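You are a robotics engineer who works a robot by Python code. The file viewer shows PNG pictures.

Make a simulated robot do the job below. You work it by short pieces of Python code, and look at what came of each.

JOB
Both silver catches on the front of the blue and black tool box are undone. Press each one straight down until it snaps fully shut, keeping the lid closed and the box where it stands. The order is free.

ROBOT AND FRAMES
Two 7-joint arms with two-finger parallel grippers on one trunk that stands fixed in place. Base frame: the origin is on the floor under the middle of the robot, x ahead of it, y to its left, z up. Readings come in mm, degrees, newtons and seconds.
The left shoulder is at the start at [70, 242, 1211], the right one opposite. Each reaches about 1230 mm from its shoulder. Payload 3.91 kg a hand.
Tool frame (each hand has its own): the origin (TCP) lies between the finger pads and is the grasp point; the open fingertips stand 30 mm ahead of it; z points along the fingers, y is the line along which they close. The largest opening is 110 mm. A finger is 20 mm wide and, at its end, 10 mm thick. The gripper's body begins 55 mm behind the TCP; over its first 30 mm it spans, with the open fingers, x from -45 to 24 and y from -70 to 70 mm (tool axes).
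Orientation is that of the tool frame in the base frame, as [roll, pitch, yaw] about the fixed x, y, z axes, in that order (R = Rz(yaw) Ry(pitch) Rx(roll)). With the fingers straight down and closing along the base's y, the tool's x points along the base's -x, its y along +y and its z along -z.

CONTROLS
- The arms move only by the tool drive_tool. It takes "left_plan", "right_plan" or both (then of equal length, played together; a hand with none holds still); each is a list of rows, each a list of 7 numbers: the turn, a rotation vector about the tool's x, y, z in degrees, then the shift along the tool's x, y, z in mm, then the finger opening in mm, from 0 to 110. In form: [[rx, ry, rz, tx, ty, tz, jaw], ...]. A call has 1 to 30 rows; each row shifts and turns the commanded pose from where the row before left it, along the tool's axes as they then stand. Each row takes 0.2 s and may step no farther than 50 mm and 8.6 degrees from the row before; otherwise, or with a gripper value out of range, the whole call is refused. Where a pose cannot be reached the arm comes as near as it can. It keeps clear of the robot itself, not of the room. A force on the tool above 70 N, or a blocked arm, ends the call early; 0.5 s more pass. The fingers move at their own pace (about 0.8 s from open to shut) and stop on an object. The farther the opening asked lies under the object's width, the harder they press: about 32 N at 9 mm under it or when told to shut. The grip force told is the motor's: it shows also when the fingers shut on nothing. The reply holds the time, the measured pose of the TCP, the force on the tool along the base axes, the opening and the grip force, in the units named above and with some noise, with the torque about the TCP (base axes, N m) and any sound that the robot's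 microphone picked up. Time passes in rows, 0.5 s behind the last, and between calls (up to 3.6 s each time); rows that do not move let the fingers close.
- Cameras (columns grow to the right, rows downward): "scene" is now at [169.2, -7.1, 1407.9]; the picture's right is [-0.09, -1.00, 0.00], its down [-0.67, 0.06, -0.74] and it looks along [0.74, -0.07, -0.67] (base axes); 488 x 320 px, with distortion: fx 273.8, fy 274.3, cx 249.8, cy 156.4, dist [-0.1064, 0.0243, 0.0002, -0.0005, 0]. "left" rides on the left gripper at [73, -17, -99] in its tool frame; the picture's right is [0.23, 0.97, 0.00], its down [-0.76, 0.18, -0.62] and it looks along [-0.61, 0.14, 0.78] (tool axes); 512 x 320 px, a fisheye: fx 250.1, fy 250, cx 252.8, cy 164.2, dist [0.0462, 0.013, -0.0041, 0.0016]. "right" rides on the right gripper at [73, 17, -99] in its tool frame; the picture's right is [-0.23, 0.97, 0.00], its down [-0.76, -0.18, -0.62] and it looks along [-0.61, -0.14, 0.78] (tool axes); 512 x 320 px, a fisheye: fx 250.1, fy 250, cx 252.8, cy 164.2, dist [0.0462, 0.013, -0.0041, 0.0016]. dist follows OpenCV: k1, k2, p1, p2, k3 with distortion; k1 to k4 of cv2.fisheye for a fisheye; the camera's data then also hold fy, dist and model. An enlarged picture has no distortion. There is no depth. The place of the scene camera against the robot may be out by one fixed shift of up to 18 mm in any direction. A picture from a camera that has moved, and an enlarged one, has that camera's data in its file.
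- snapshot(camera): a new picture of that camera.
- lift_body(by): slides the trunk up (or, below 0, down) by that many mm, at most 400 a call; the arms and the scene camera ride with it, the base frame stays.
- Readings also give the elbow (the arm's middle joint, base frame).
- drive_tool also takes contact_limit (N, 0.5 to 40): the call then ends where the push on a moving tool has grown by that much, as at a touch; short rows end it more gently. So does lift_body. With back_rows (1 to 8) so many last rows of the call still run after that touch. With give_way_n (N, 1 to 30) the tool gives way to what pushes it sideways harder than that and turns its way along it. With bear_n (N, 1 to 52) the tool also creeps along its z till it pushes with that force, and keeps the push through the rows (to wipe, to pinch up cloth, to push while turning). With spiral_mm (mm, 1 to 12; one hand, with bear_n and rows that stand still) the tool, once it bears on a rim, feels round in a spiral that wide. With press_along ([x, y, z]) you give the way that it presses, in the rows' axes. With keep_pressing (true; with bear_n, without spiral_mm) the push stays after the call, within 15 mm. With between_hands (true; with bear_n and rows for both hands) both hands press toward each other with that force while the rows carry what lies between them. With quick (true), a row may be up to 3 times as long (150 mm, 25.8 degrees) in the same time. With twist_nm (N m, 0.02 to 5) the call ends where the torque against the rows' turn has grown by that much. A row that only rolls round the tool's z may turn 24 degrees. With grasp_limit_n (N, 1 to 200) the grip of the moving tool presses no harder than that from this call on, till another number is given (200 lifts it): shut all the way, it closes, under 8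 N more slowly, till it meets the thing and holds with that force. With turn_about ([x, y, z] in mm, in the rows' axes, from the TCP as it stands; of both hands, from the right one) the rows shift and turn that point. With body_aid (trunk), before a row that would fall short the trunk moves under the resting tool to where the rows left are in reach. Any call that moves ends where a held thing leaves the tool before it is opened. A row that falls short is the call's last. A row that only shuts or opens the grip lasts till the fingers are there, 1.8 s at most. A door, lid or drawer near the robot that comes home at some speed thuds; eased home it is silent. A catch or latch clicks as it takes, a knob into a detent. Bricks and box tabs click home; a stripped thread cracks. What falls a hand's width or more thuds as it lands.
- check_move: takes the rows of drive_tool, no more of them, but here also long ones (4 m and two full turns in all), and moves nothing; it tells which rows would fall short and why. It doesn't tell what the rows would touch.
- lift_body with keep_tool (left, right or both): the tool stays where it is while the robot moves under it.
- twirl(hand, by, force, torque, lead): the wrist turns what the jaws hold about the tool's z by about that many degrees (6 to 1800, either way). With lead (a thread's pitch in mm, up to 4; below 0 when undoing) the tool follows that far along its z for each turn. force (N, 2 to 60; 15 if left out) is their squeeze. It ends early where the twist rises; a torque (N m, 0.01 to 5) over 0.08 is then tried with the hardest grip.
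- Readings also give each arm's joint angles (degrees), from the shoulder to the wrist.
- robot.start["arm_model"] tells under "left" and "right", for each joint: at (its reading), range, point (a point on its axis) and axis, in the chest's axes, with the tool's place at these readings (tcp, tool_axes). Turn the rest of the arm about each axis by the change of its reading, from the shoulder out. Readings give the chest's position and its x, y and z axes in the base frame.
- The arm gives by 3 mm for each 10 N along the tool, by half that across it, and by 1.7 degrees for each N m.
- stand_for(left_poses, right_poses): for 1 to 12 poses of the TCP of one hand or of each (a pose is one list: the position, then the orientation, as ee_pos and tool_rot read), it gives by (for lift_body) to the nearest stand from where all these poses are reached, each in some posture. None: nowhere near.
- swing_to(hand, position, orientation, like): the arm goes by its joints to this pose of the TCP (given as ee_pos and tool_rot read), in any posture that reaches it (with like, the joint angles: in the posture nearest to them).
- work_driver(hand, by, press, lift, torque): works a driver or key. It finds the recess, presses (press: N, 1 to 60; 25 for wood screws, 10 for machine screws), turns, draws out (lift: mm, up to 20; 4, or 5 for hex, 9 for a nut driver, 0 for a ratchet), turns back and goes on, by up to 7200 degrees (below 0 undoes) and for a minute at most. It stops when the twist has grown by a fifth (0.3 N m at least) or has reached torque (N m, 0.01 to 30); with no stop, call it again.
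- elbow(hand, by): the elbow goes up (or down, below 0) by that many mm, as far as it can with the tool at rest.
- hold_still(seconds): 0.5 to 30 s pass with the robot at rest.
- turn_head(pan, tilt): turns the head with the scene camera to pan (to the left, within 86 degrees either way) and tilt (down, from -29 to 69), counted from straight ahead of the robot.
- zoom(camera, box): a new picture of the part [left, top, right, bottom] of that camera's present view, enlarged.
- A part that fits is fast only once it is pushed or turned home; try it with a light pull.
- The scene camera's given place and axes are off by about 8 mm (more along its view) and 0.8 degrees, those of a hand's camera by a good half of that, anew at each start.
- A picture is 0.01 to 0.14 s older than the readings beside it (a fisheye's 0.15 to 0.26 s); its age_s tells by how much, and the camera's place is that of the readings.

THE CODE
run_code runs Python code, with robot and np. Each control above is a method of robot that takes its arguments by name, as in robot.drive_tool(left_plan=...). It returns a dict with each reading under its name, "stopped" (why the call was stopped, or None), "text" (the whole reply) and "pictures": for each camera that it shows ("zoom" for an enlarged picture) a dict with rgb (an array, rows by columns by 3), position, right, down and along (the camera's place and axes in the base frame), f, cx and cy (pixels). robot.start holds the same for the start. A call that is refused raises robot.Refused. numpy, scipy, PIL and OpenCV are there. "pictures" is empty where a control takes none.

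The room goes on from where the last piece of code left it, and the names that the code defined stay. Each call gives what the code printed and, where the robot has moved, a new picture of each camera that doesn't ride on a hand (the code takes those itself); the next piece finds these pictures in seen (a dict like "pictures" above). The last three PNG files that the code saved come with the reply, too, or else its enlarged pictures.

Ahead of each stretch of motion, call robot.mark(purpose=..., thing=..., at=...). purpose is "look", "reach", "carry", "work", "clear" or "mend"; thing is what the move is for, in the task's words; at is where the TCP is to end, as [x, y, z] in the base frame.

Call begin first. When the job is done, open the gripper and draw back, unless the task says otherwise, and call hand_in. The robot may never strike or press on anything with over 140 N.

Request:
begin()

```text
The code runs in /workdir/runs/start0.
clock: 0.0
left_ee_pos: [817.8, 432.7, 1171.9]
left_tool_rot: [-180.0, -0.1, -179.9]
left_ft_force: [0.5, 0.0, -0.2]
left_wrist_torque: [0.0, 0.0, 0.01]
left_gripper_width: 110.3
left_grasp_force: 0.0
left_joint angles: [84.6, 55.9, -65.1, 92.4, 87.3, -110.2, 35.3]
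left_elbow: [399.2, 671.5, 1195.6]
right_ee_pos: [735.6, -145.5, 1220.0]
right_tool_rot: [-179.8, 0.0, -179.9]
right_ft_force: [-1.0, 0.6, -0.5]
right_wrist_torque: [-0.02, -0.02, 0.01]
right_gripper_width: 109.8
right_grasp_force: 0.1
right_joint angles: [86.4, 38.0, -62.0, 105.4, 93.7, -115.4, 67.4]
right_elbow: [515.9, -549.9, 1198.5]
trunk travel left (down, up): [-656.0, 284.0]
chest position: [12.4, 2.1, 1211.1]
chest axes: [[0.9999, 0.0, -0.0102], [0.0, 1.0, -0.0016], [0.0102, 0.0016, 0.9999]]
head pan, tilt: [-5.0, 41.5]
at 0 s; pictures: scene
```

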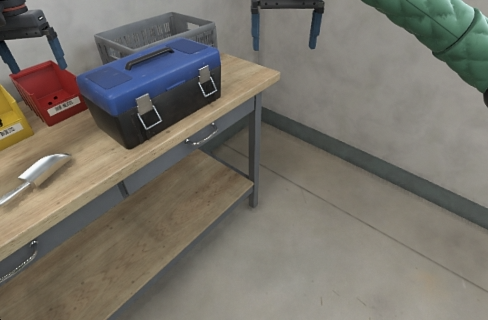

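```python
from PIL import Image
print(robot.start.keys())
print(robot.start['arm_model'])
p=robot.start['pictures']['scene']
print({k:v for k,v in p.items() if k!='rgb'})
z=robot.zoom(camera='scene',box=[70,30,235,160])
z0=z['pictures']['zoom'];print({k:v for k,v in z0.items() if k!='rgb'}, z0['rgb'].shape)
Image.fromarray(z0['rgb']).save('a.png')
L0=robot.snapshot(camera='left')['pictures']['left']
R0=robot.snapshot(camera='right')['pictures']['right']
Image.fromarray(L0['rgb']).resize((1024,640)).save('b.png')
Image.fromarray(R0['rgb']).resize((1024,640)).save('c.png')
print({k:v for k,v in L0.items() if k!='rgb'})
print({k:v for k,v in R0.items() if k!='rgb'})
```

```text
dict_keys(['stopped', 'text', 'clock', 'left_ee_pos', 'left_tool_rot', 'left_ft_force', 'left_wrist_torque', 'left_gripper_width', 'left_grasp_force', 'left_joint angles', 'left_elbow', 'right_ee_pos', 'right_tool_rot', 'right_ft_force', 'right_wrist_torque', 'right_gripper_width', 'right_grasp_force', 'right_joint angles', 'right_elbow', 'trunk travel left (down, up)', 'chest position', 'chest axes', 'head pan, tilt', 'pictures', 'arm_model'])
{'left': {'at': [84.64, 55.92, -65.06, 92.41, 87.32, -110.2, 35.34], 'range': [[-66.0, 170.0], [-23.0, 147.0], [-147.0, 147.0], [2.0, 144.0], [-164.0, 164.0], [-115.0, 115.0], [-172.0, 172.0]], 'point': [[57.6, 154.0, 1.6], [57.6, 240.6, 1.7], [148.2, 375.0, -5.6], [388.7, 669.7, -9.5], [531.9, 612.8, 46.6], [789.7, 428.5, 168.3], [790.7, 428.6, 113.3]], 'axis': [[0.0, -1.0, -0.0016], [0.0832, -0.0016, 0.9965], [-0.5584, -0.8283, 0.0453], [0.2726, -0.2348, -0.933], [-0.7593, 0.5431, -0.3585], [-0.5776, -0.8162, -0.0133], [-0.0193, -0.0027, 0.9998]], 'slides': [False, False, False, False, False, False, False], 'tcp': [793.3, 429.0, -21.7], 'tool_axes': [[-0.9998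, -0.0008, -0.0193], [-0.0009, 1.0, 0.0027], [0.0193, 0.0027, -0.9998]]}, 'right': {'at': [86.4, 38.0, -62.03, 105.37, 93.73, -115.37, 67.41], 'range': [[-66.0, 170.0], [-23.0, 147.0], [-147.0, 147.0], [2.0, 144.0], [-164.0, 164.0], [-115.0, 115.0], [-172.0, 172.0]], 'point': [[57.6, -157.8, 1.1], [57.6, -244.4, 1.0], [185.3, -344.3, -5.9], [504.3, -551.5, -5.6], [592.1, -433.5, 67.0], [707.1, -150.6, 215.1], [708.2, -150.5, 160.1]], 'axis': [[0.0, -1.0, -0.0016], [-0.0526, 0.0016, -0.9986], [0.7869, -0.6156, -0.0424], [-0.242, -0.371, 0.8965], [0.3387, 0.8336, 0.4364], [0.9231, -0.3843, 0.0176], [0.0197, 0.0015, -0.9998]], 'slides': [False, False, False, False, False, False, False], 'tcp': [710.8, -150.3, 25.1], 'tool_axes': [[-0.9998, 0.0001, -0.0197], [0.0, 1.0, 0.0015], [0.0197, 0.0015, -0.9998]]}}
{'position': array([ 169.2,   -7.1, 1407.9]), 'right': array([-0.088 , -0.9961,  0.0025]), 'down': array([-0.6675,  0.0572, -0.7424]), 'along': array([ 0.7394, -0.067 , -0.67  ]), 'f': 273.8, 'cx': 249.8, 'cy': 156.4, 'fy': 274.3, 'dist': array([-0.1064,  0.0243,  0.0002, -0.0005,  0.    ]), 'model': 'radial', 'age_s': 0.045}
{'position': array([ 169.2,   -7.1, 1407.9]), 'right': array([-0.088 , -0.9961,  0.0025]), 'down': array([-0.6675,  0.0572, -0.7424]), 'along': array([ 0.7394, -0.067 , -0.67  ]), 'f': 633.8, 'cx': 483.4, 'cy': 312.3, 'age_s': 0.045} (321, 488, 3)
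{'position': array([ 745.2,  416.7, 1269.6]), 'right': array([-2.277e-01,  9.738e-01, -7.000e-04]), 'down': array([0.7632, 0.1789, 0.621 ]), 'along': array([ 0.6048,  0.1408, -0.7838]), 'f': 250.1, 'cx': 252.8, 'cy': 164.2, 'fy': 250.0, 'dist': array([ 0.0462,  0.013 , -0.0041,  0.0016]), 'model': 'fisheye', 'age_s': 0.188}
{'position': array([ 662.8, -128.6, 1318.1]), 'right': array([ 0.227 ,  0.9739, -0.0017]), 'down': array([ 0.7621, -0.1765,  0.623 ]), 'along': array([ 0.6064, -0.1427, -0.7822]), 'f': 250.1, 'cx': 252.8, 'cy': 164.2, 'fy': 250.0, 'dist': array([ 0.0462,  0.013 , -0.0041,  0.0016]), 'model': 'fisheye', 'age_s': 0.192}
at 0 s; pictures: a.png, b.png, c.png
```

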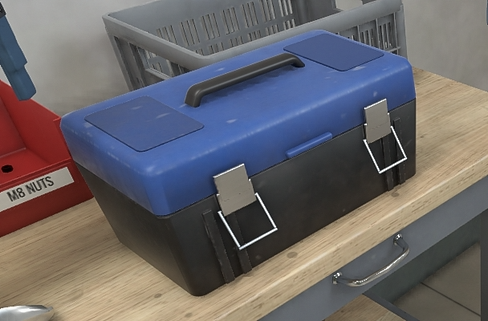

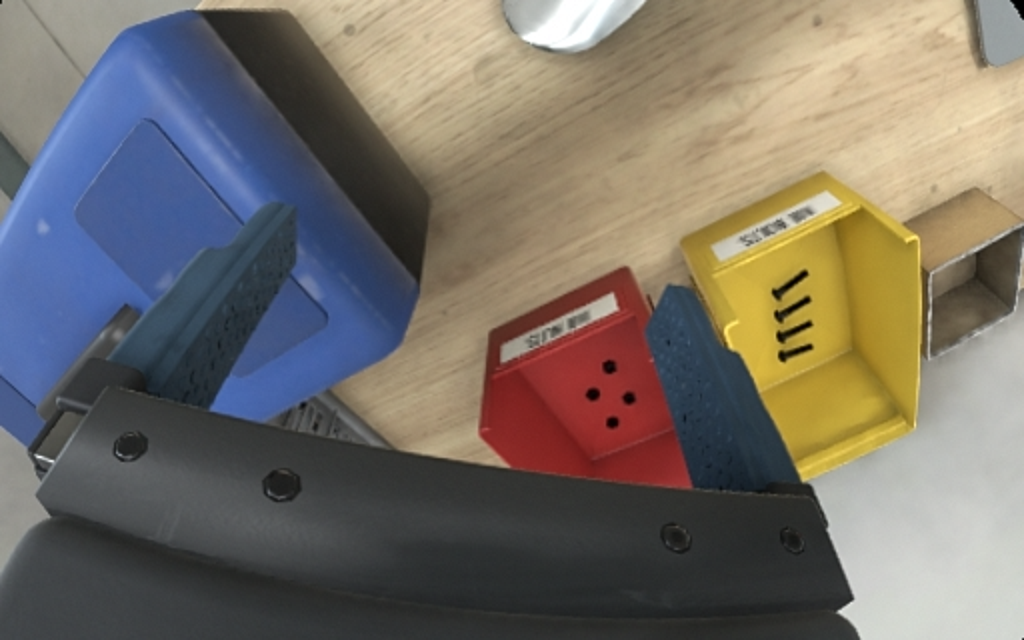

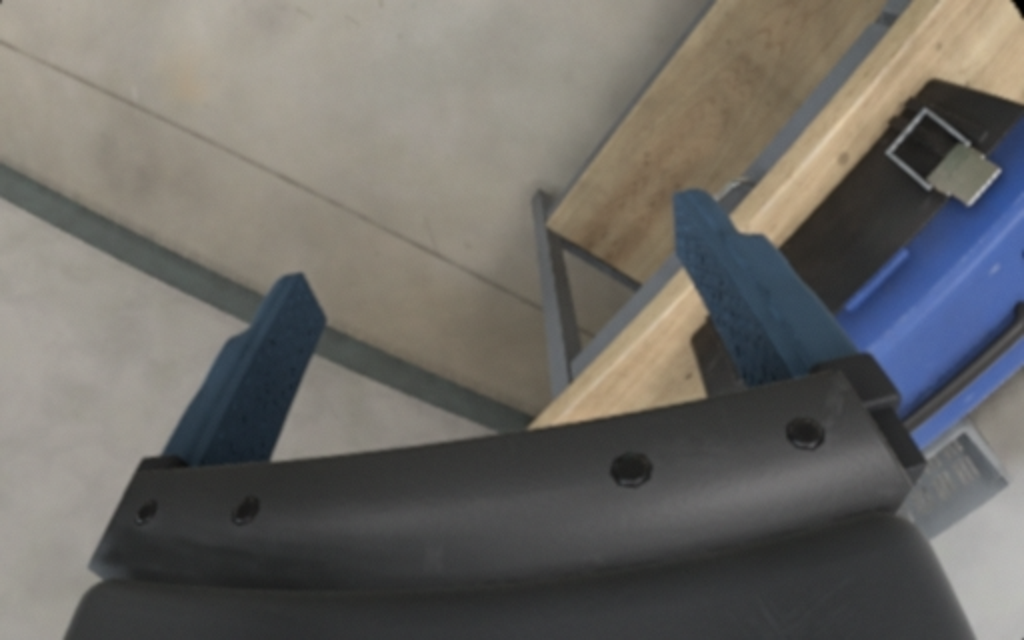

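```python
def zoom(cam,box,name,scale=2):
    z=robot.zoom(camera=cam,box=box)['pictures']['zoom']
    im=Image.fromarray(z['rgb']);im.resize((im.width*scale,im.height*scale),Image.LANCZOS).save(name)
    print(name,z['rgb'].shape,{k:v for k,v in z.items() if k!='rgb'})
    return z
zA=zoom('scene',[110,85,190,138],'a.png')
zB=zoom('scene',[167,56,247,109],'b.png')
zR=zoom('right',[412,40,512,120],'c.png')
```

```text
a.png (321, 488, 3) {'position': array([ 169.2,   -7.1, 1407.9]), 'right': array([-0.088 , -0.9961,  0.0025]), 'down': array([-0.6675,  0.0572, -0.7424]), 'along': array([ 0.7394, -0.067 , -0.67  ]), 'f': 1580.8, 'cx': 834.9, 'cy': 426.9, 'age_s': 0.045}
b.png (321, 488, 3) {'position': array([ 169.2,   -7.1, 1407.9]), 'right': array([-0.088 , -0.9961,  0.0025]), 'down': array([-0.6675,  0.0572, -0.7424]), 'along': array([ 0.7394, -0.067 , -0.67  ]), 'f': 1593.5, 'cx': 498.9, 'cy': 597.3, 'age_s': 0.045}
c.png (512, 512, 3) {'position': array([ 662.8, -128.6, 1318.1]), 'right': array([ 0.227 ,  0.9739, -0.0017]), 'down': array([ 0.7621, -0.1765,  0.623 ]), 'along': array([ 0.6064, -0.1427, -0.7822]), 'f': 541.0, 'cx': -393.8, 'cy': 527.5, 'age_s': 0.192}
at 0 s; pictures: a.png, b.png, c.png
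```

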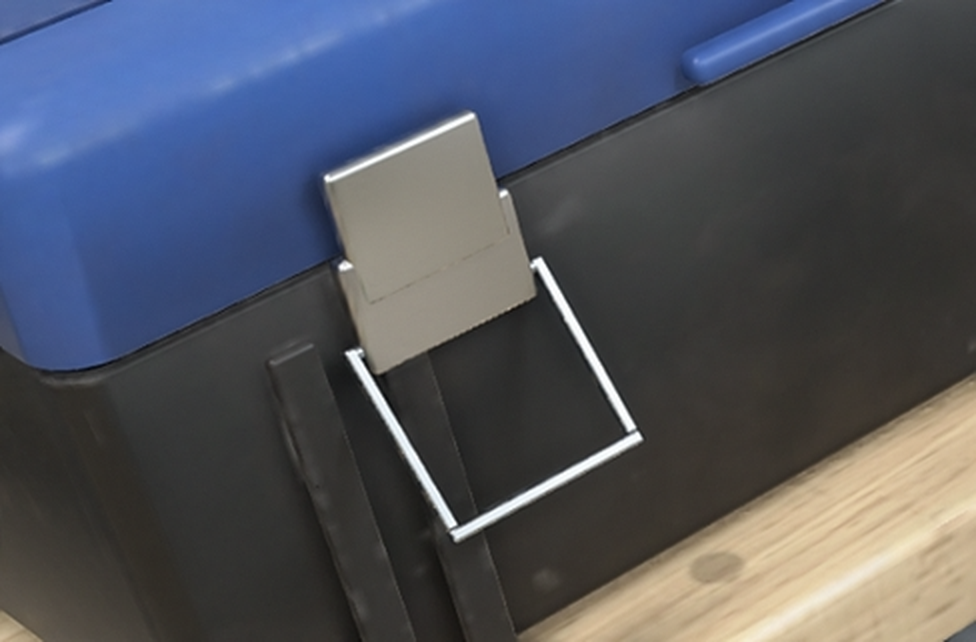

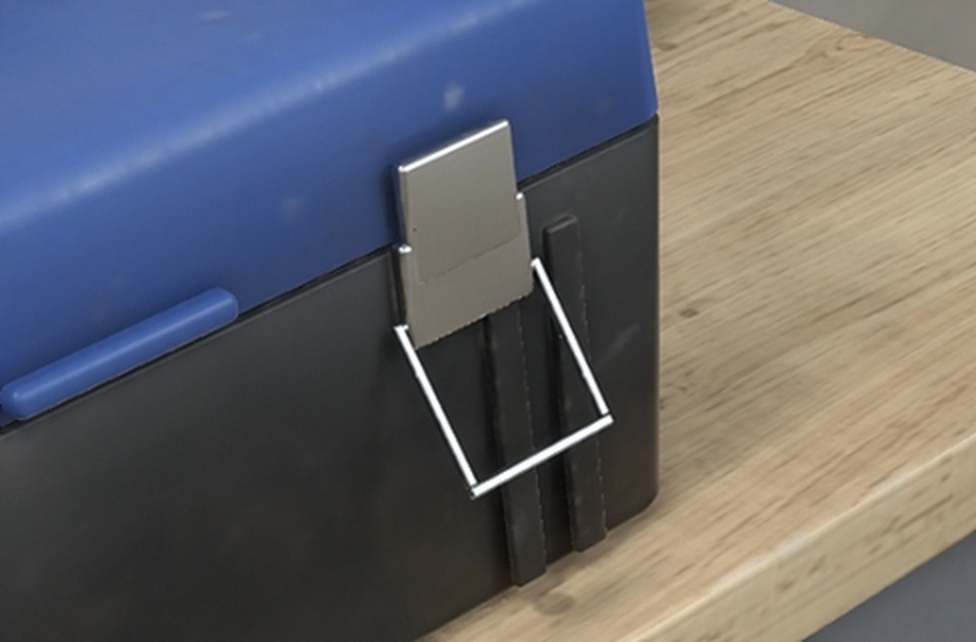

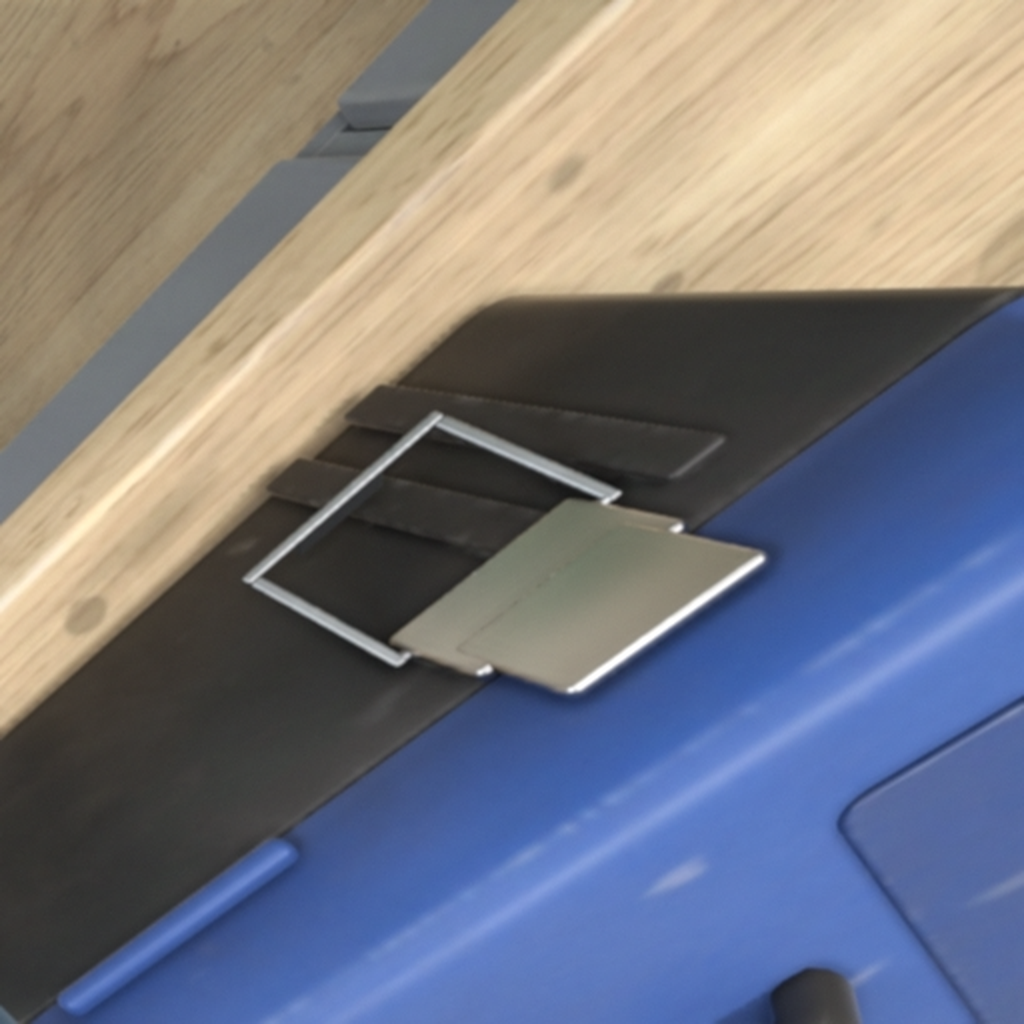

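```python
def ray(p,u,v,s=2):
    u=(u+0.5)/s-0.5; v=(v+0.5)/s-0.5
    d=np.array(p['along'])+np.array(p['right'])*(u-p['cx'])/p['f']+np.array(p['down'])*(v-p['cy'])/p['f']
    return np.array(p['position'],float),d/np.linalg.norm(d)
def tri(*rs):
    A=np.zeros((3,3));b=np.zeros(3)
    for o,d in rs:
        M=np.eye(3)-np.outer(d,d);A+=M;b+=M@o
    x=np.linalg.solve(A,b)
    return x,[round(float(np.linalg.norm(np.cross(x-o,d))),1) for o,d in rs]
def atz(r,z):
    o,d=r;return o+d*(z-o[2])/d[2]
np.set_printoptions(precision=1,suppress=True)
A={'ptl':((326,178),(765,556)),'ptr':((473,113),(570,692)),'hl':((350,355),(617,494)),'hr':((540,261),(401,662)),'tl':((456,538),(437,416)),'tr':((640,436),(248,579)),
'pbl':((374,374),(569,499)),'pbr':((536,296),(390,642)),'knot':((716,567),(86,615)),'tab':((690,66),(290,848)),'rib':((268,358),(724,438))}
PA={}
for k,(a,b) in A.items():
    x,e=tri(ray(zA,*a),ray(zR,*b));PA[k]=x;print(k,x,e)
B={'ptl':(400,168),'ptr':(507,122),'hl':(399,329),'hr':(537,261),'tl':(475,493),'tr':(610,418),'pbl':(416,348),'pbr':(533,291)}
PB={}
for k,a in B.items():
    PB[k]=atz(ray(zB,*a),PA[k][2]);print('B',k,PB[k])
```

```text
ptl [ 819.9  232.9 1037.8] [8.0, 8.0]
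ptr [ 849.   206.1 1036.6] [8.4, 8.4]
hl [815.7 238.  994.1] [8.3, 8.3]
hr [854.4 201.1 993.7] [8.6, 8.6]
tl [798.  219.8 953.3] [8.9, 8.9]
tr [836.3 181.8 953.7] [9.6, 9.6]
pbl [817.7 234.4 986.9] [9.0, 9.0]
pbr [851.4 203.2 985.7] [8.8, 8.8]
knot [866.  178.4 890.7] [10.6, 10.6]
tab [ 895.   165.1 1022.2] [8.9, 8.9]
rib [ 804.   251.5 1000.9] [9.1, 9.1]
B ptl [1002.5   80.1 1037.8]
B ptr [1032.6   52.3 1036.6]
B hl [996.7  85.4 994.1]
B hr [1036.2   48.2  993.7]
B tl [977.2  68.2 953.3]
B tr [1016.6   30.4  953.7]
B pbl [999.4  81.7 986.9]
B pbr [1033.8   50.   985.7]
at 0 s; pictures: none, as the robot has not moved
```

```python
zFR=zoom('scene',[243,0,331,58],'a.png')
zFL=zoom('scene',[0,25,80,78],'b.png')
zBox=zoom('scene',[70,55,150,155],'c.png')
```

```text
a.png (321, 488, 3) {'position': array([ 169.2,   -7.1, 1407.9]), 'right': array([-0.1, -1. ,  0. ]), 'down': array([-0.7,  0.1, -0.7]), 'along': array([ 0.7, -0.1, -0.7]), 'f': 1380.7, 'cx': 47.2, 'cy': 823.3, 'age_s': 0.045}
b.png (321, 488, 3) {'position': array([ 169.2,   -7.1, 1407.9]), 'right': array([-0.1, -1. ,  0. ]), 'down': array([-0.7,  0.1, -0.7]), 'along': array([ 0.7, -0.1, -0.7]), 'f': 1362.5, 'cx': 1374.6, 'cy': 726.5, 'age_s': 0.045}
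c.png (321, 488, 3) {'position': array([ 169.2,   -7.1, 1407.9]), 'right': array([-0.1, -1. ,  0. ]), 'down': array([-0.7,  0.1, -0.7]), 'along': array([ 0.7, -0.1, -0.7]), 'f': 829.8, 'cx': 686.1, 'cy': 325.4, 'age_s': 0.045}
at 0 s; pictures: a.png, b.png, c.png
```

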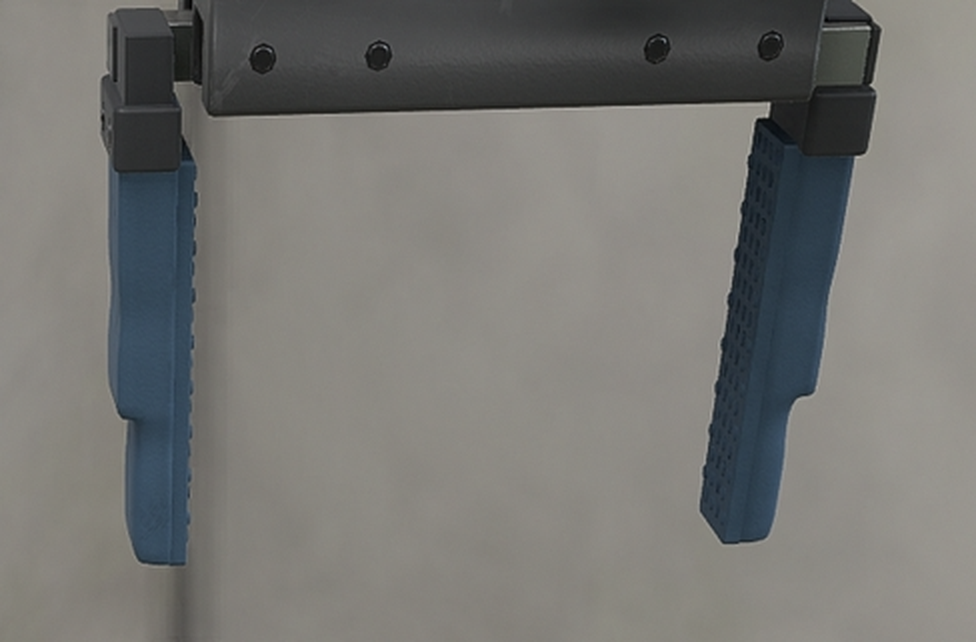

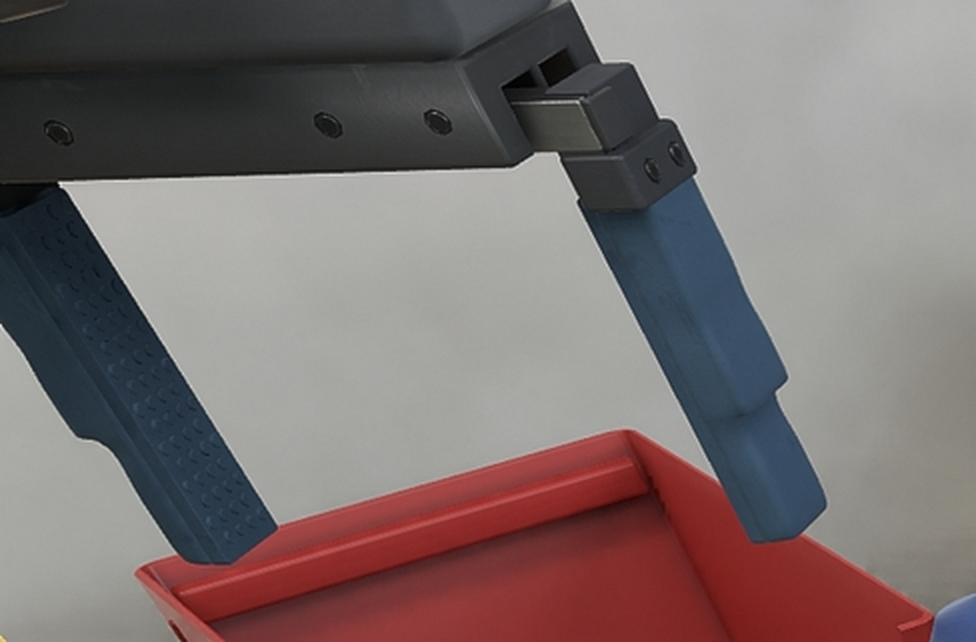

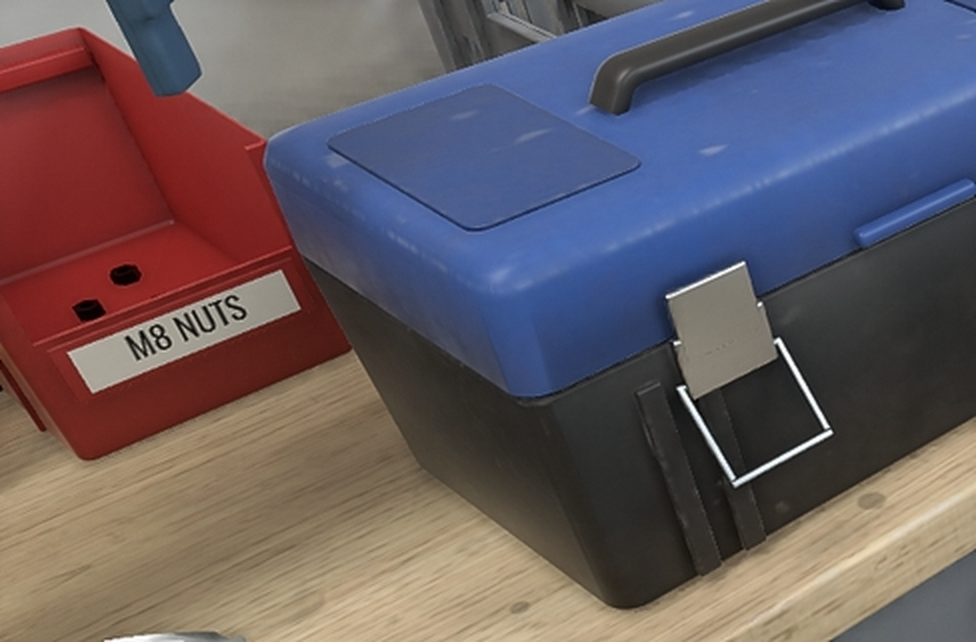

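```python
zL1=zoom('left',[100,85,170,155],'a.png')
zL2=zoom('left',[305,130,375,200],'b.png')
zL3=zoom('left',[0,0,230,200],'c.png')
```

```text
a.png (512, 512, 3) {'position': array([ 745.2,  416.7, 1269.6]), 'right': array([-0.2,  1. , -0. ]), 'down': array([0.8, 0.2, 0.6]), 'along': array([ 0.6,  0.1, -0.8]), 'f': 1402.9, 'cx': 991.4, 'cy': 539.4, 'age_s': 0.188}
b.png (512, 512, 3) {'position': array([ 745.2,  416.7, 1269.6]), 'right': array([-0.2,  1. , -0. ]), 'down': array([0.8, 0.2, 0.6]), 'along': array([ 0.6,  0.1, -0.8]), 'f': 1618.9, 'cx': -342.6, 'cy': 249.8, 'age_s': 0.188}
c.png (512, 512, 3) {'position': array([ 745.2,  416.7, 1269.6]), 'right': array([-0.2,  1. , -0. ]), 'down': array([0.8, 0.2, 0.6]), 'along': array([ 0.6,  0.1, -0.8]), 'f': 218.0, 'cx': 467.2, 'cy': 467.2, 'age_s': 0.188}
at 0 s; pictures: a.png, b.png, c.png
```

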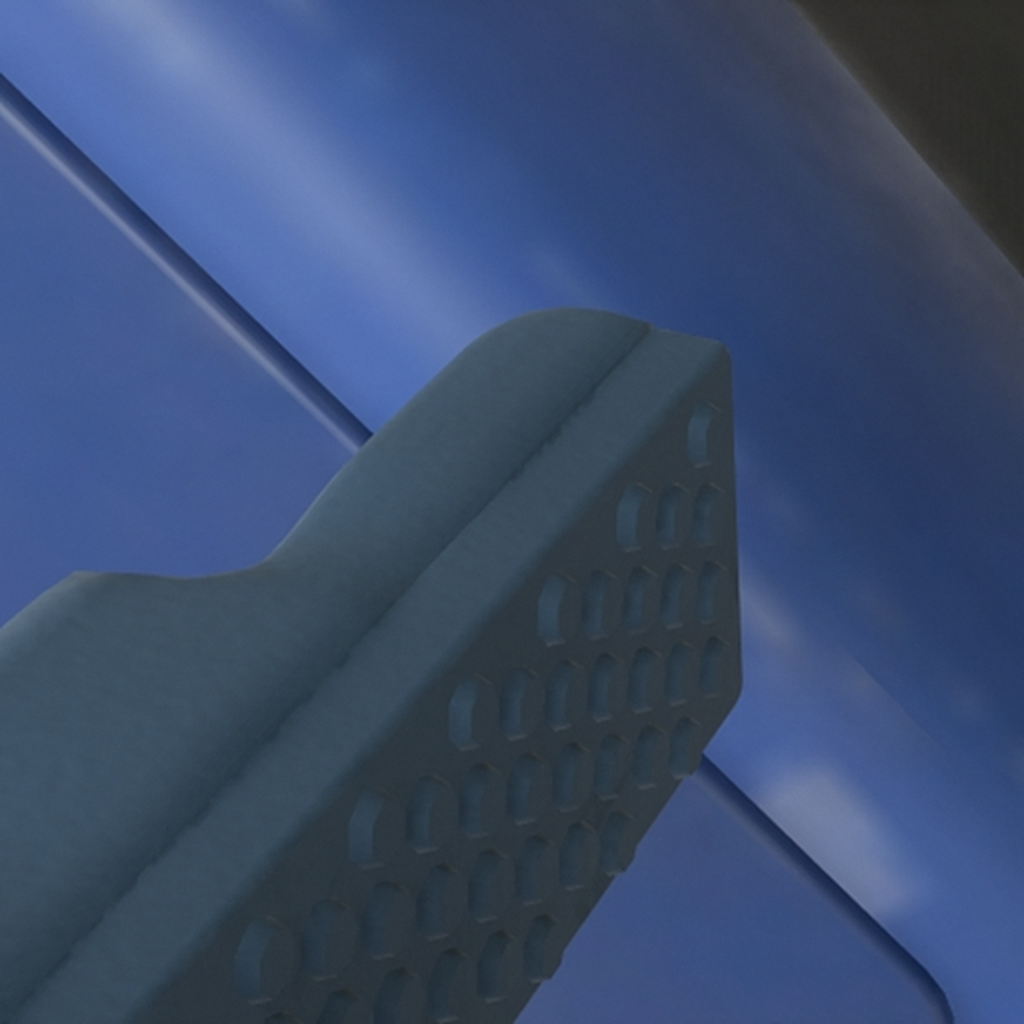

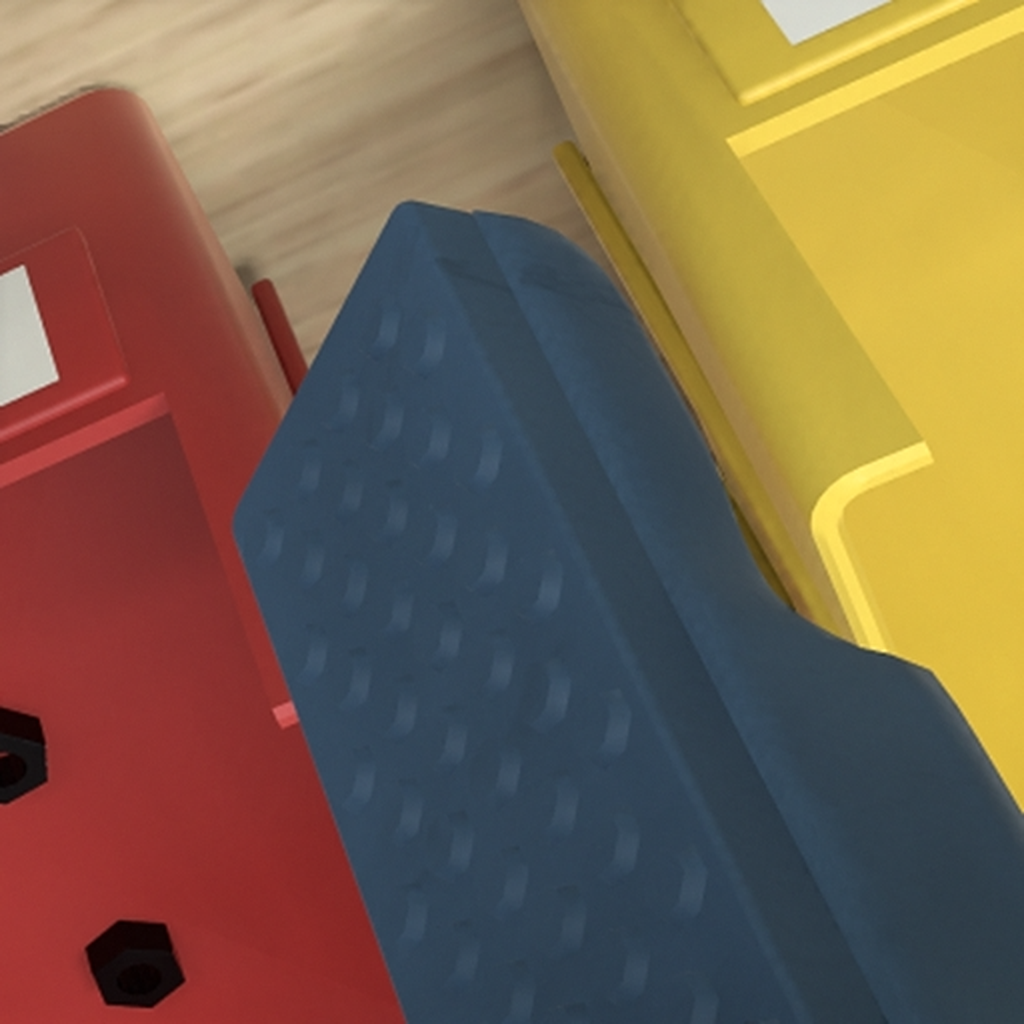

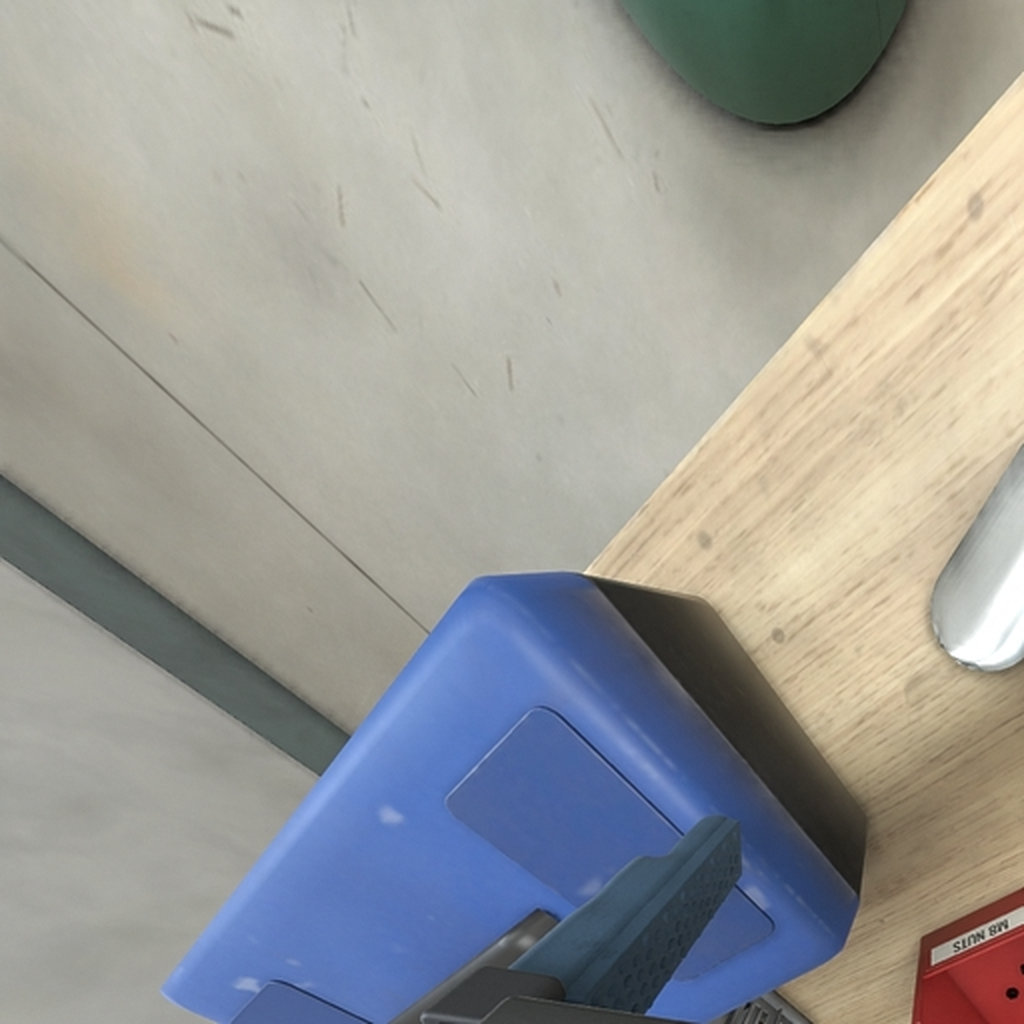

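```python
from scipy.spatial.transform import Rotation as Rot
from scipy.optimize import least_squares
np.set_printoptions(precision=2,suppress=True)
def pose(r,h): return np.array(r[h+'_ee_pos'],float),Rot.from_euler('xyz',r[h+'_tool_rot'],degrees=True).as_matrix()
pl,Rl=pose(robot.start,'left');pr,Rr=pose(robot.start,'right')
def camR(p):
    M=np.array([p['right'],p['down'],p['along']],float).T
    U,_,V=np.linalg.svd(M);return U@V
def proj(p,X,c=np.zeros(6),s=2):
    R=camR(p);o=np.array(p['position'])+R@c[:3];R=R@Rot.from_rotvec(np.radians(c[3:])).as_matrix()
    q=R.T@(np.asarray(X,float)-o)
    return (np.array([q[0]/q[2]*p['f']+p['cx'],q[1]/q[2]*p['f']+p['cy']])+0.5)*s-0.5
def cray(p,u,v,c,s=2):
    R=camR(p);o=np.array(p['position'])+R@c[:3];R=R@Rot.from_rotvec(np.radians(c[3:])).as_matrix()
    u=(u+0.5)/s-0.5; v=(v+0.5)/s-0.5
    d=R@np.array([(u-p['cx'])/p['f'],(v-p['cy'])/p['f'],1]);return o,d/np.linalg.norm(d)
known=[('s',zFR,(185,564),pr+Rr@[10,55,30]),('s',zFR,(724,543),pr+Rr@[10,-55,30]),('s',zFR,(701,511),pr+Rr@[-10,-55,30]),
('s',zFL,(230,565),pl+Rl@[10,55,30]),('s',zFL,(277,529),pl+Rl@[-10,55,30]),('s',zFL,(752,542),pl+Rl@[10,-55,30]),
('l',zL1,(730,343),pl+Rl@[10,-55,30]),('l',zL1,(743,692),pl+Rl@[-10,-55,30]),('l',zL2,(401,197),pl+Rl@[10,55,30]),('l',zL2,(231,522),pl+Rl@[-10,55,30])]
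for c,p,uv,X in known: print(c,uv,proj(p,X))
obs={}
for k,(a,b) in A.items(): obs['A'+k]=[('s',zA,a),('r',zR,b)]
obs['spot']=[('s',zBox,(712,150)),('r',zR,(678,878)),('l',zL3,(391,815))]
obs['pc1']=[('s',zBox,(640,165)),('r',zR,(840,823)),('l',zL3,(446,801))]
obs['pc2']=[('s',zBox,(472,230)),('l',zL3,(541,707))]
obs['pc3']=[('s',zBox,(329,144)),('l',zL3,(773,928))]
obs['knot2']=[('s',zBox,(519,608)),('l',zL3,(778,636))]
def bundle(known,obs,verbose=True):
    keys=list(obs)
    X0=np.array([tri(*[ray(p,*uv) for c,p,uv in obs[k]])[0] for k in keys])
    idx={'s':0,'l':1,'r':2}
    sig=np.array([[10,10,12,.6,.6,.6],[3,3,4,.35,.35,.35],[3,3,4,.35,.35,.35]])
    def err(c,p,uv,X,C):
        o,d=cray(p,*uv,C[idx[c]]);v=X-o
        return np.cross(v,d),np.linalg.norm(v)
    def res(x):
        C=x[:18].reshape(3,6);X=x[18:].reshape(-1,3);r=[(C/sig).ravel()]
        for c,p,uv,P in known:
            e,D=err(c,p,uv,P,C);r.append(e/(0.3 if c!='s' else 0.7))
        for i,k in enumerate(keys):
            for c,p,uv in obs[k]:
                e,D=err(c,p,uv,X[i],C);r.append(e/(0.4+D*0.0008))
        return np.concatenate(r)
    s=least_squares(res,np.r_[np.zeros(18),X0.ravel()])
    C=s.x[:18].reshape(3,6);X=dict(zip(keys,s.x[18:].reshape(-1,3)))
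    if verbose:
        print(C,s.cost)
        for k in keys: print(k,X[k],[round(float(np.linalg.norm(err(c,p,uv,X[k],C)[0])),1) for c,p,uv in obs[k]])
        print([round(float(np.linalg.norm(err(c,p,uv,P,C)[0])),1) for c,p,uv,P in known])
    return C,X
C,X=bundle(known,obs)
for k,a in B.items():
    PB[k]=atz(cray(zB,*a,C[0]),X['A'+k][2]);print('B',k,PB[k])
```

```text
s (185, 564) [260.13 596.5 ]
s (724, 543) [788.52 577.43]
s (701, 511) [762.52 541.45]
s (230, 565) [322.24 568.42]
s (277, 529) [371.38 531.71]
s (752, 542) [829.39 551.07]
l (730, 343) [878.49 264.68]
l (743, 692) [883.46 628.86]
l (401, 197) [519.6   85.54]
l (231, 522) [336.83 425.56]
[[10.51  4.25  5.17  0.03  0.19  0.54]
 [ 5.96 -4.22  2.45  0.13  0.08 -0.46]
 [ 4.08 -1.23 -0.94  0.11  0.46  0.06]] 22.08756750943566
Aptl [ 807.64  216.5  1048.88] [0.1, 0.0]
Aptr [ 834.69  189.94 1048.26] [0.1, 0.0]
Ahl [ 804.06  222.52 1006.1 ] [0.2, 0.1]
Ahr [ 840.37  186.2  1006.38] [0.2, 0.1]
Atl [787.87 206.28 965.37] [0.1, 0.1]
Atr [824.21 169.03 966.11] [0.3, 0.2]
Apbl [806.05 219.08 998.91] [0.4, 0.2]
Apbr [837.72 188.47 998.47] [0.1, 0.1]
Aknot [853.16 166.47 904.59] [0.9, 0.5]
Atab [ 877.36  150.01 1035.15] [0.1, 0.1]
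Arib [ 792.98  235.52 1012.37] [0.8, 0.5]
spot [ 874.93  203.96 1080.61] [1.3, 0.9, 0.4]
pc1 [ 862.92  230.84 1081.31] [0.4, 1.4, 1.0]
pc2 [ 810.92  283.99 1081.79] [0.9, 0.3]
pc3 [ 898.92  370.77 1081.3 ] [0.6, 0.2]
knot2 [791.48 320.98 901.13] [0.6, 0.2]
[1.2, 0.2, 0.9, 0.1, 0.8, 1.4, 0.3, 0.4, 0.4, 0.3]
B ptl [ 966.68   60.26 1048.88]
B ptr [ 993.74   33.42 1048.26]
B hl [ 963.21   65.81 1006.1 ]
B hr [ 999.11   29.72 1006.38]
B tl [947.18  49.92 965.37]
B tr [983.84  13.22 966.11]
B pbl [966.23  62.33 998.91]
B pbr [997.42  31.58 998.47]
at 0 s; pictures: none, as the robot has not moved
```

```python
cA=(X['Aptl']+X['Aptr'])/2;cB=(PB['ptl']+PB['ptr'])/2
t=(cB-cA);t[2]=0;t/=np.linalg.norm(t);n=np.array([t[1],-t[0],0]);print(cA,cB,t,n)
Z=np.array([0,0,1.])
Rg=np.array([n,np.cross(-Z,n),-Z]).T
eul=Rot.from_matrix(Rg).as_euler('xyz',degrees=True);print(eul)
def rows_from(p0,R0,poses,jaw):
    rows=[];p,R=p0,R0
    for i,(q,Q) in enumerate(poses):
        j=jaw[i] if hasattr(jaw,'__len__') else jaw
        rows.append([*map(float,np.degrees(Rot.from_matrix(R.T@Q).as_rotvec())),*map(float,R.T@(q-p)),float(j)]);p,R=q,Q
    return rows
def line(p0,R0,p1,R1,N,ease=True):
    rv=Rot.from_matrix(R0.T@R1).as_rotvec();out=[]
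    for i in range(1,N+1):
        s=i/N
        if ease: s=s*s*(3-2*s)
        out.append((p0+(p1-p0)*s,R0@Rot.from_rotvec(rv*s).as_matrix()))
    return out
hA=cA+n*6+Z*(30+58);hB=cB+n*6+Z*(30+58)
way=[(hA,Rg),(hA-Z*90,Rg),(hA,Rg),(hB,Rg),(hB-Z*90,Rg)]
print(robot.check_move(left_plan=rows_from(pl,Rl,way,0))['text'])
print(robot.stand_for(left_poses=[[*map(float,q),*map(float,eul)] for q,_ in way])['text'])
```

```text
[ 821.17  203.22 1048.57] [ 980.21   46.84 1048.57] [ 0.71 -0.7   0.  ] [-0.7  -0.71  0.  ]
[-180.      0.   -134.52]
every row is in reach
by: 0.0
at 0 s; pictures: scene
```

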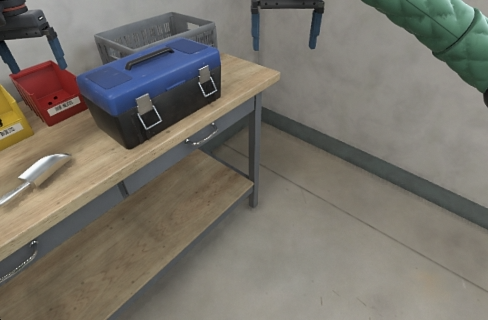

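```python
hA=cA+n*9+Z*(30+62)
robot.mark(purpose='reach',thing='left silver catch of the tool box',at=[float(v) for v in hA])
N=11
r=robot.drive_tool(left_plan=rows_from(pl,Rl,line(pl,Rl,hA,Rg,N),np.clip(np.linspace(95,-45,N),0,110)))
print(r['text'])
r1=robot.snapshot(camera='left');L1=r1['pictures']['left'];print(r1['text'])
Image.fromarray(L1['rgb']).resize((1024,640),Image.LANCZOS).save('a.png')
zL4=zoom('left',[205,35,325,155],'b.png')
zS1=zoom('scene',[100,55,200,135],'c.png')
```

```text
clock: 3.5
left_ee_pos: [812.2, 194.9, 1141.2]
left_tool_rot: [179.9, 0.1, -134.6]
left_ft_force: [0.4, -0.5, 0.4]
left_wrist_torque: [-0.02, -0.02, -0.01]
left_gripper_width: 0.1
left_grasp_force: 24.9
left_joint angles: [89.9, 41.9, -76.6, 97.8, 91.2, -103.0, 101.3]
left_elbow: [497.2, 575.7, 1225.6]
right_ee_pos: [735.2, -148.3, 1220.7]
right_tool_rot: [-179.8, -0.1, -179.9]
right_ft_force: [0.7, -0.2, -1.0]
right_wrist_torque: [0.0, 0.03, 0.03]
right_gripper_width: 109.8
right_grasp_force: 0.1
right_joint angles: [86.1, 38.1, -62.3, 105.7, 93.5, -115.1, 67.5]
right_elbow: [516.7, -551.1, 1204.2]
left joints allow a turn about the tool's z of: [270.0, -70.0]
trunk travel left (down, up): [-656.0, 284.0]
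chest position: [12.5, -0.7, 1216.3]
chest axes: [[0.9999, 0.0, -0.0107], [0.0, 1.0, -0.0003], [0.0107, 0.0003, 0.9999]]
head pan, tilt: [-5.0, 41.5]
taken
b.png (512, 512, 3) {'position': array([ 773.9,  131.7, 1238.7]), 'right': array([-0.85,  0.52,  0.  ]), 'down': array([0.41, 0.66, 0.62]), 'along': array([ 0.33,  0.53, -0.78]), 'f': 952.4, 'cx': 202.8, 'cy': 546.9, 'age_s': 0.201}
c.png (321, 488, 3) {'position': array([ 170. ,   -8.9, 1413.9]), 'right': array([-0.09, -1.  ,  0.  ]), 'down': array([-0.67,  0.06, -0.74]), 'along': array([ 0.74, -0.07, -0.67]), 'f': 1038.8, 'cx': 636.3, 'cy': 402.2, 'age_s': 0.024}
at 3 s; pictures: scene, a.png, b.png, c.png
```

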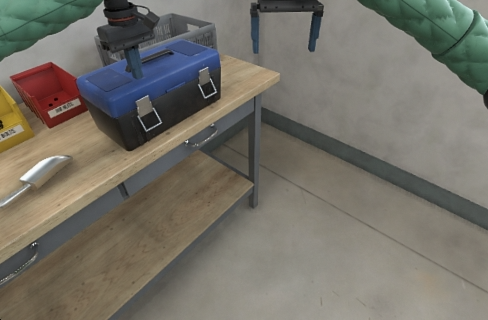

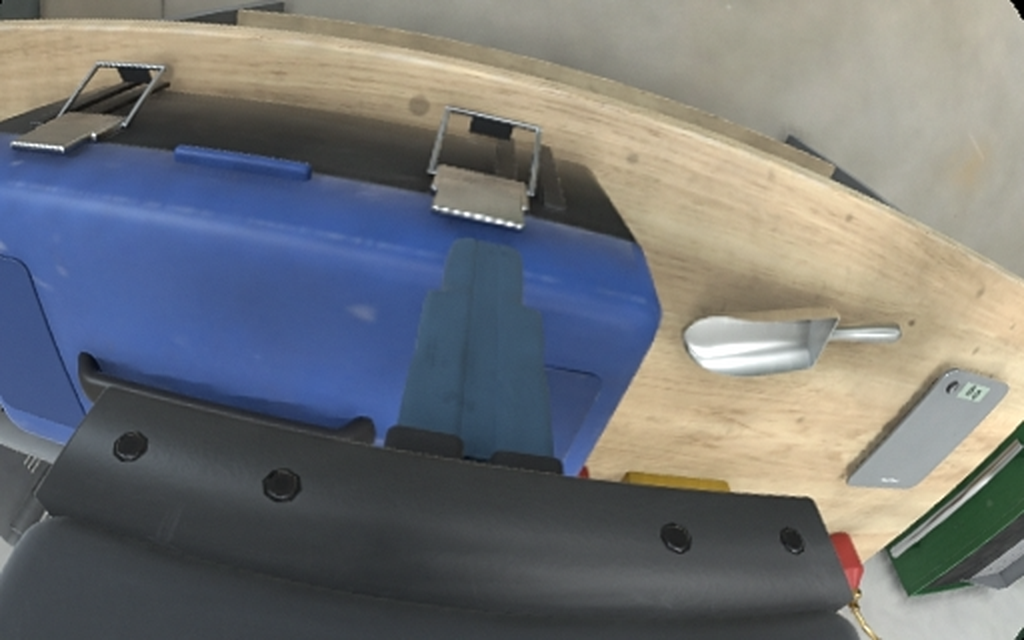

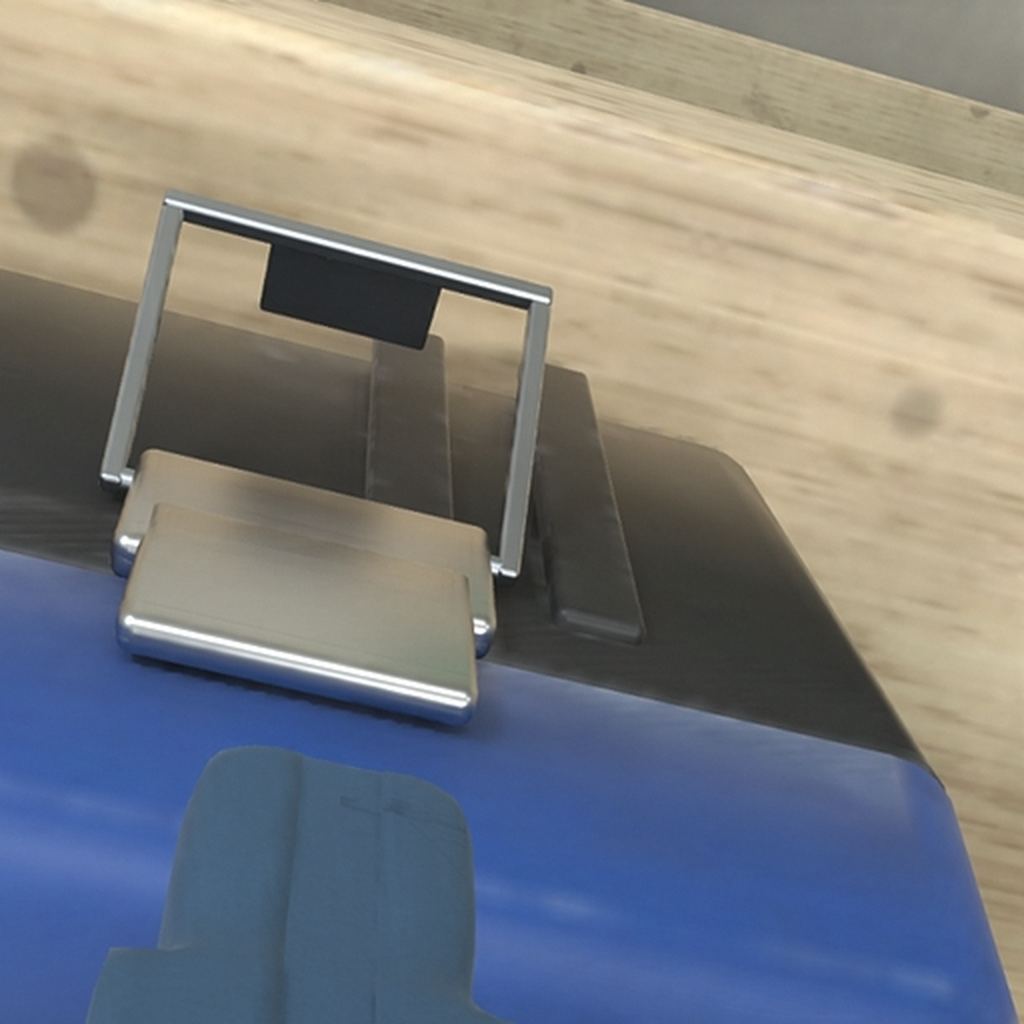

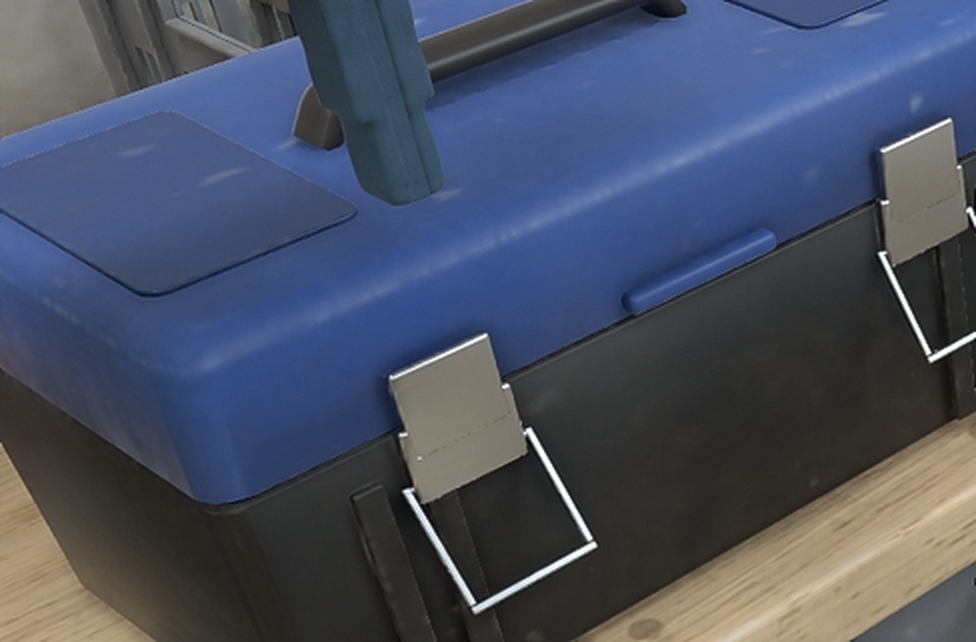

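```python
def zoomg(cam,box,name,g=0.5,gain=1.3,k=4):
    zs=[robot.zoom(camera=cam,box=box)['pictures']['zoom'] for _ in range(k)]
    a=np.mean([z['rgb'].astype(float) for z in zs],0)/255
    im=Image.fromarray(np.uint8(np.clip((a*gain)**g,0,1)*255));im.resize((im.width*2,im.height*2),Image.LANCZOS).save(name)
    z=dict(zs[0]);z['position']=np.mean([q['position'] for q in zs],0)
    for key in('right','down','along'): z[key]=np.mean([q[key] for q in zs],0)
    return z
zS2=zoomg('scene',[120,92,180,135],'a.png',0.8,3)
zR2=zoomg('right',[432,45,502,110],'b.png',0.8,2.5)
zL5=zoomg('left',[0,20,95,90],'c.png',0.8,1.2)
```

```text
at 3 s; pictures: a.png, b.png, c.png
```

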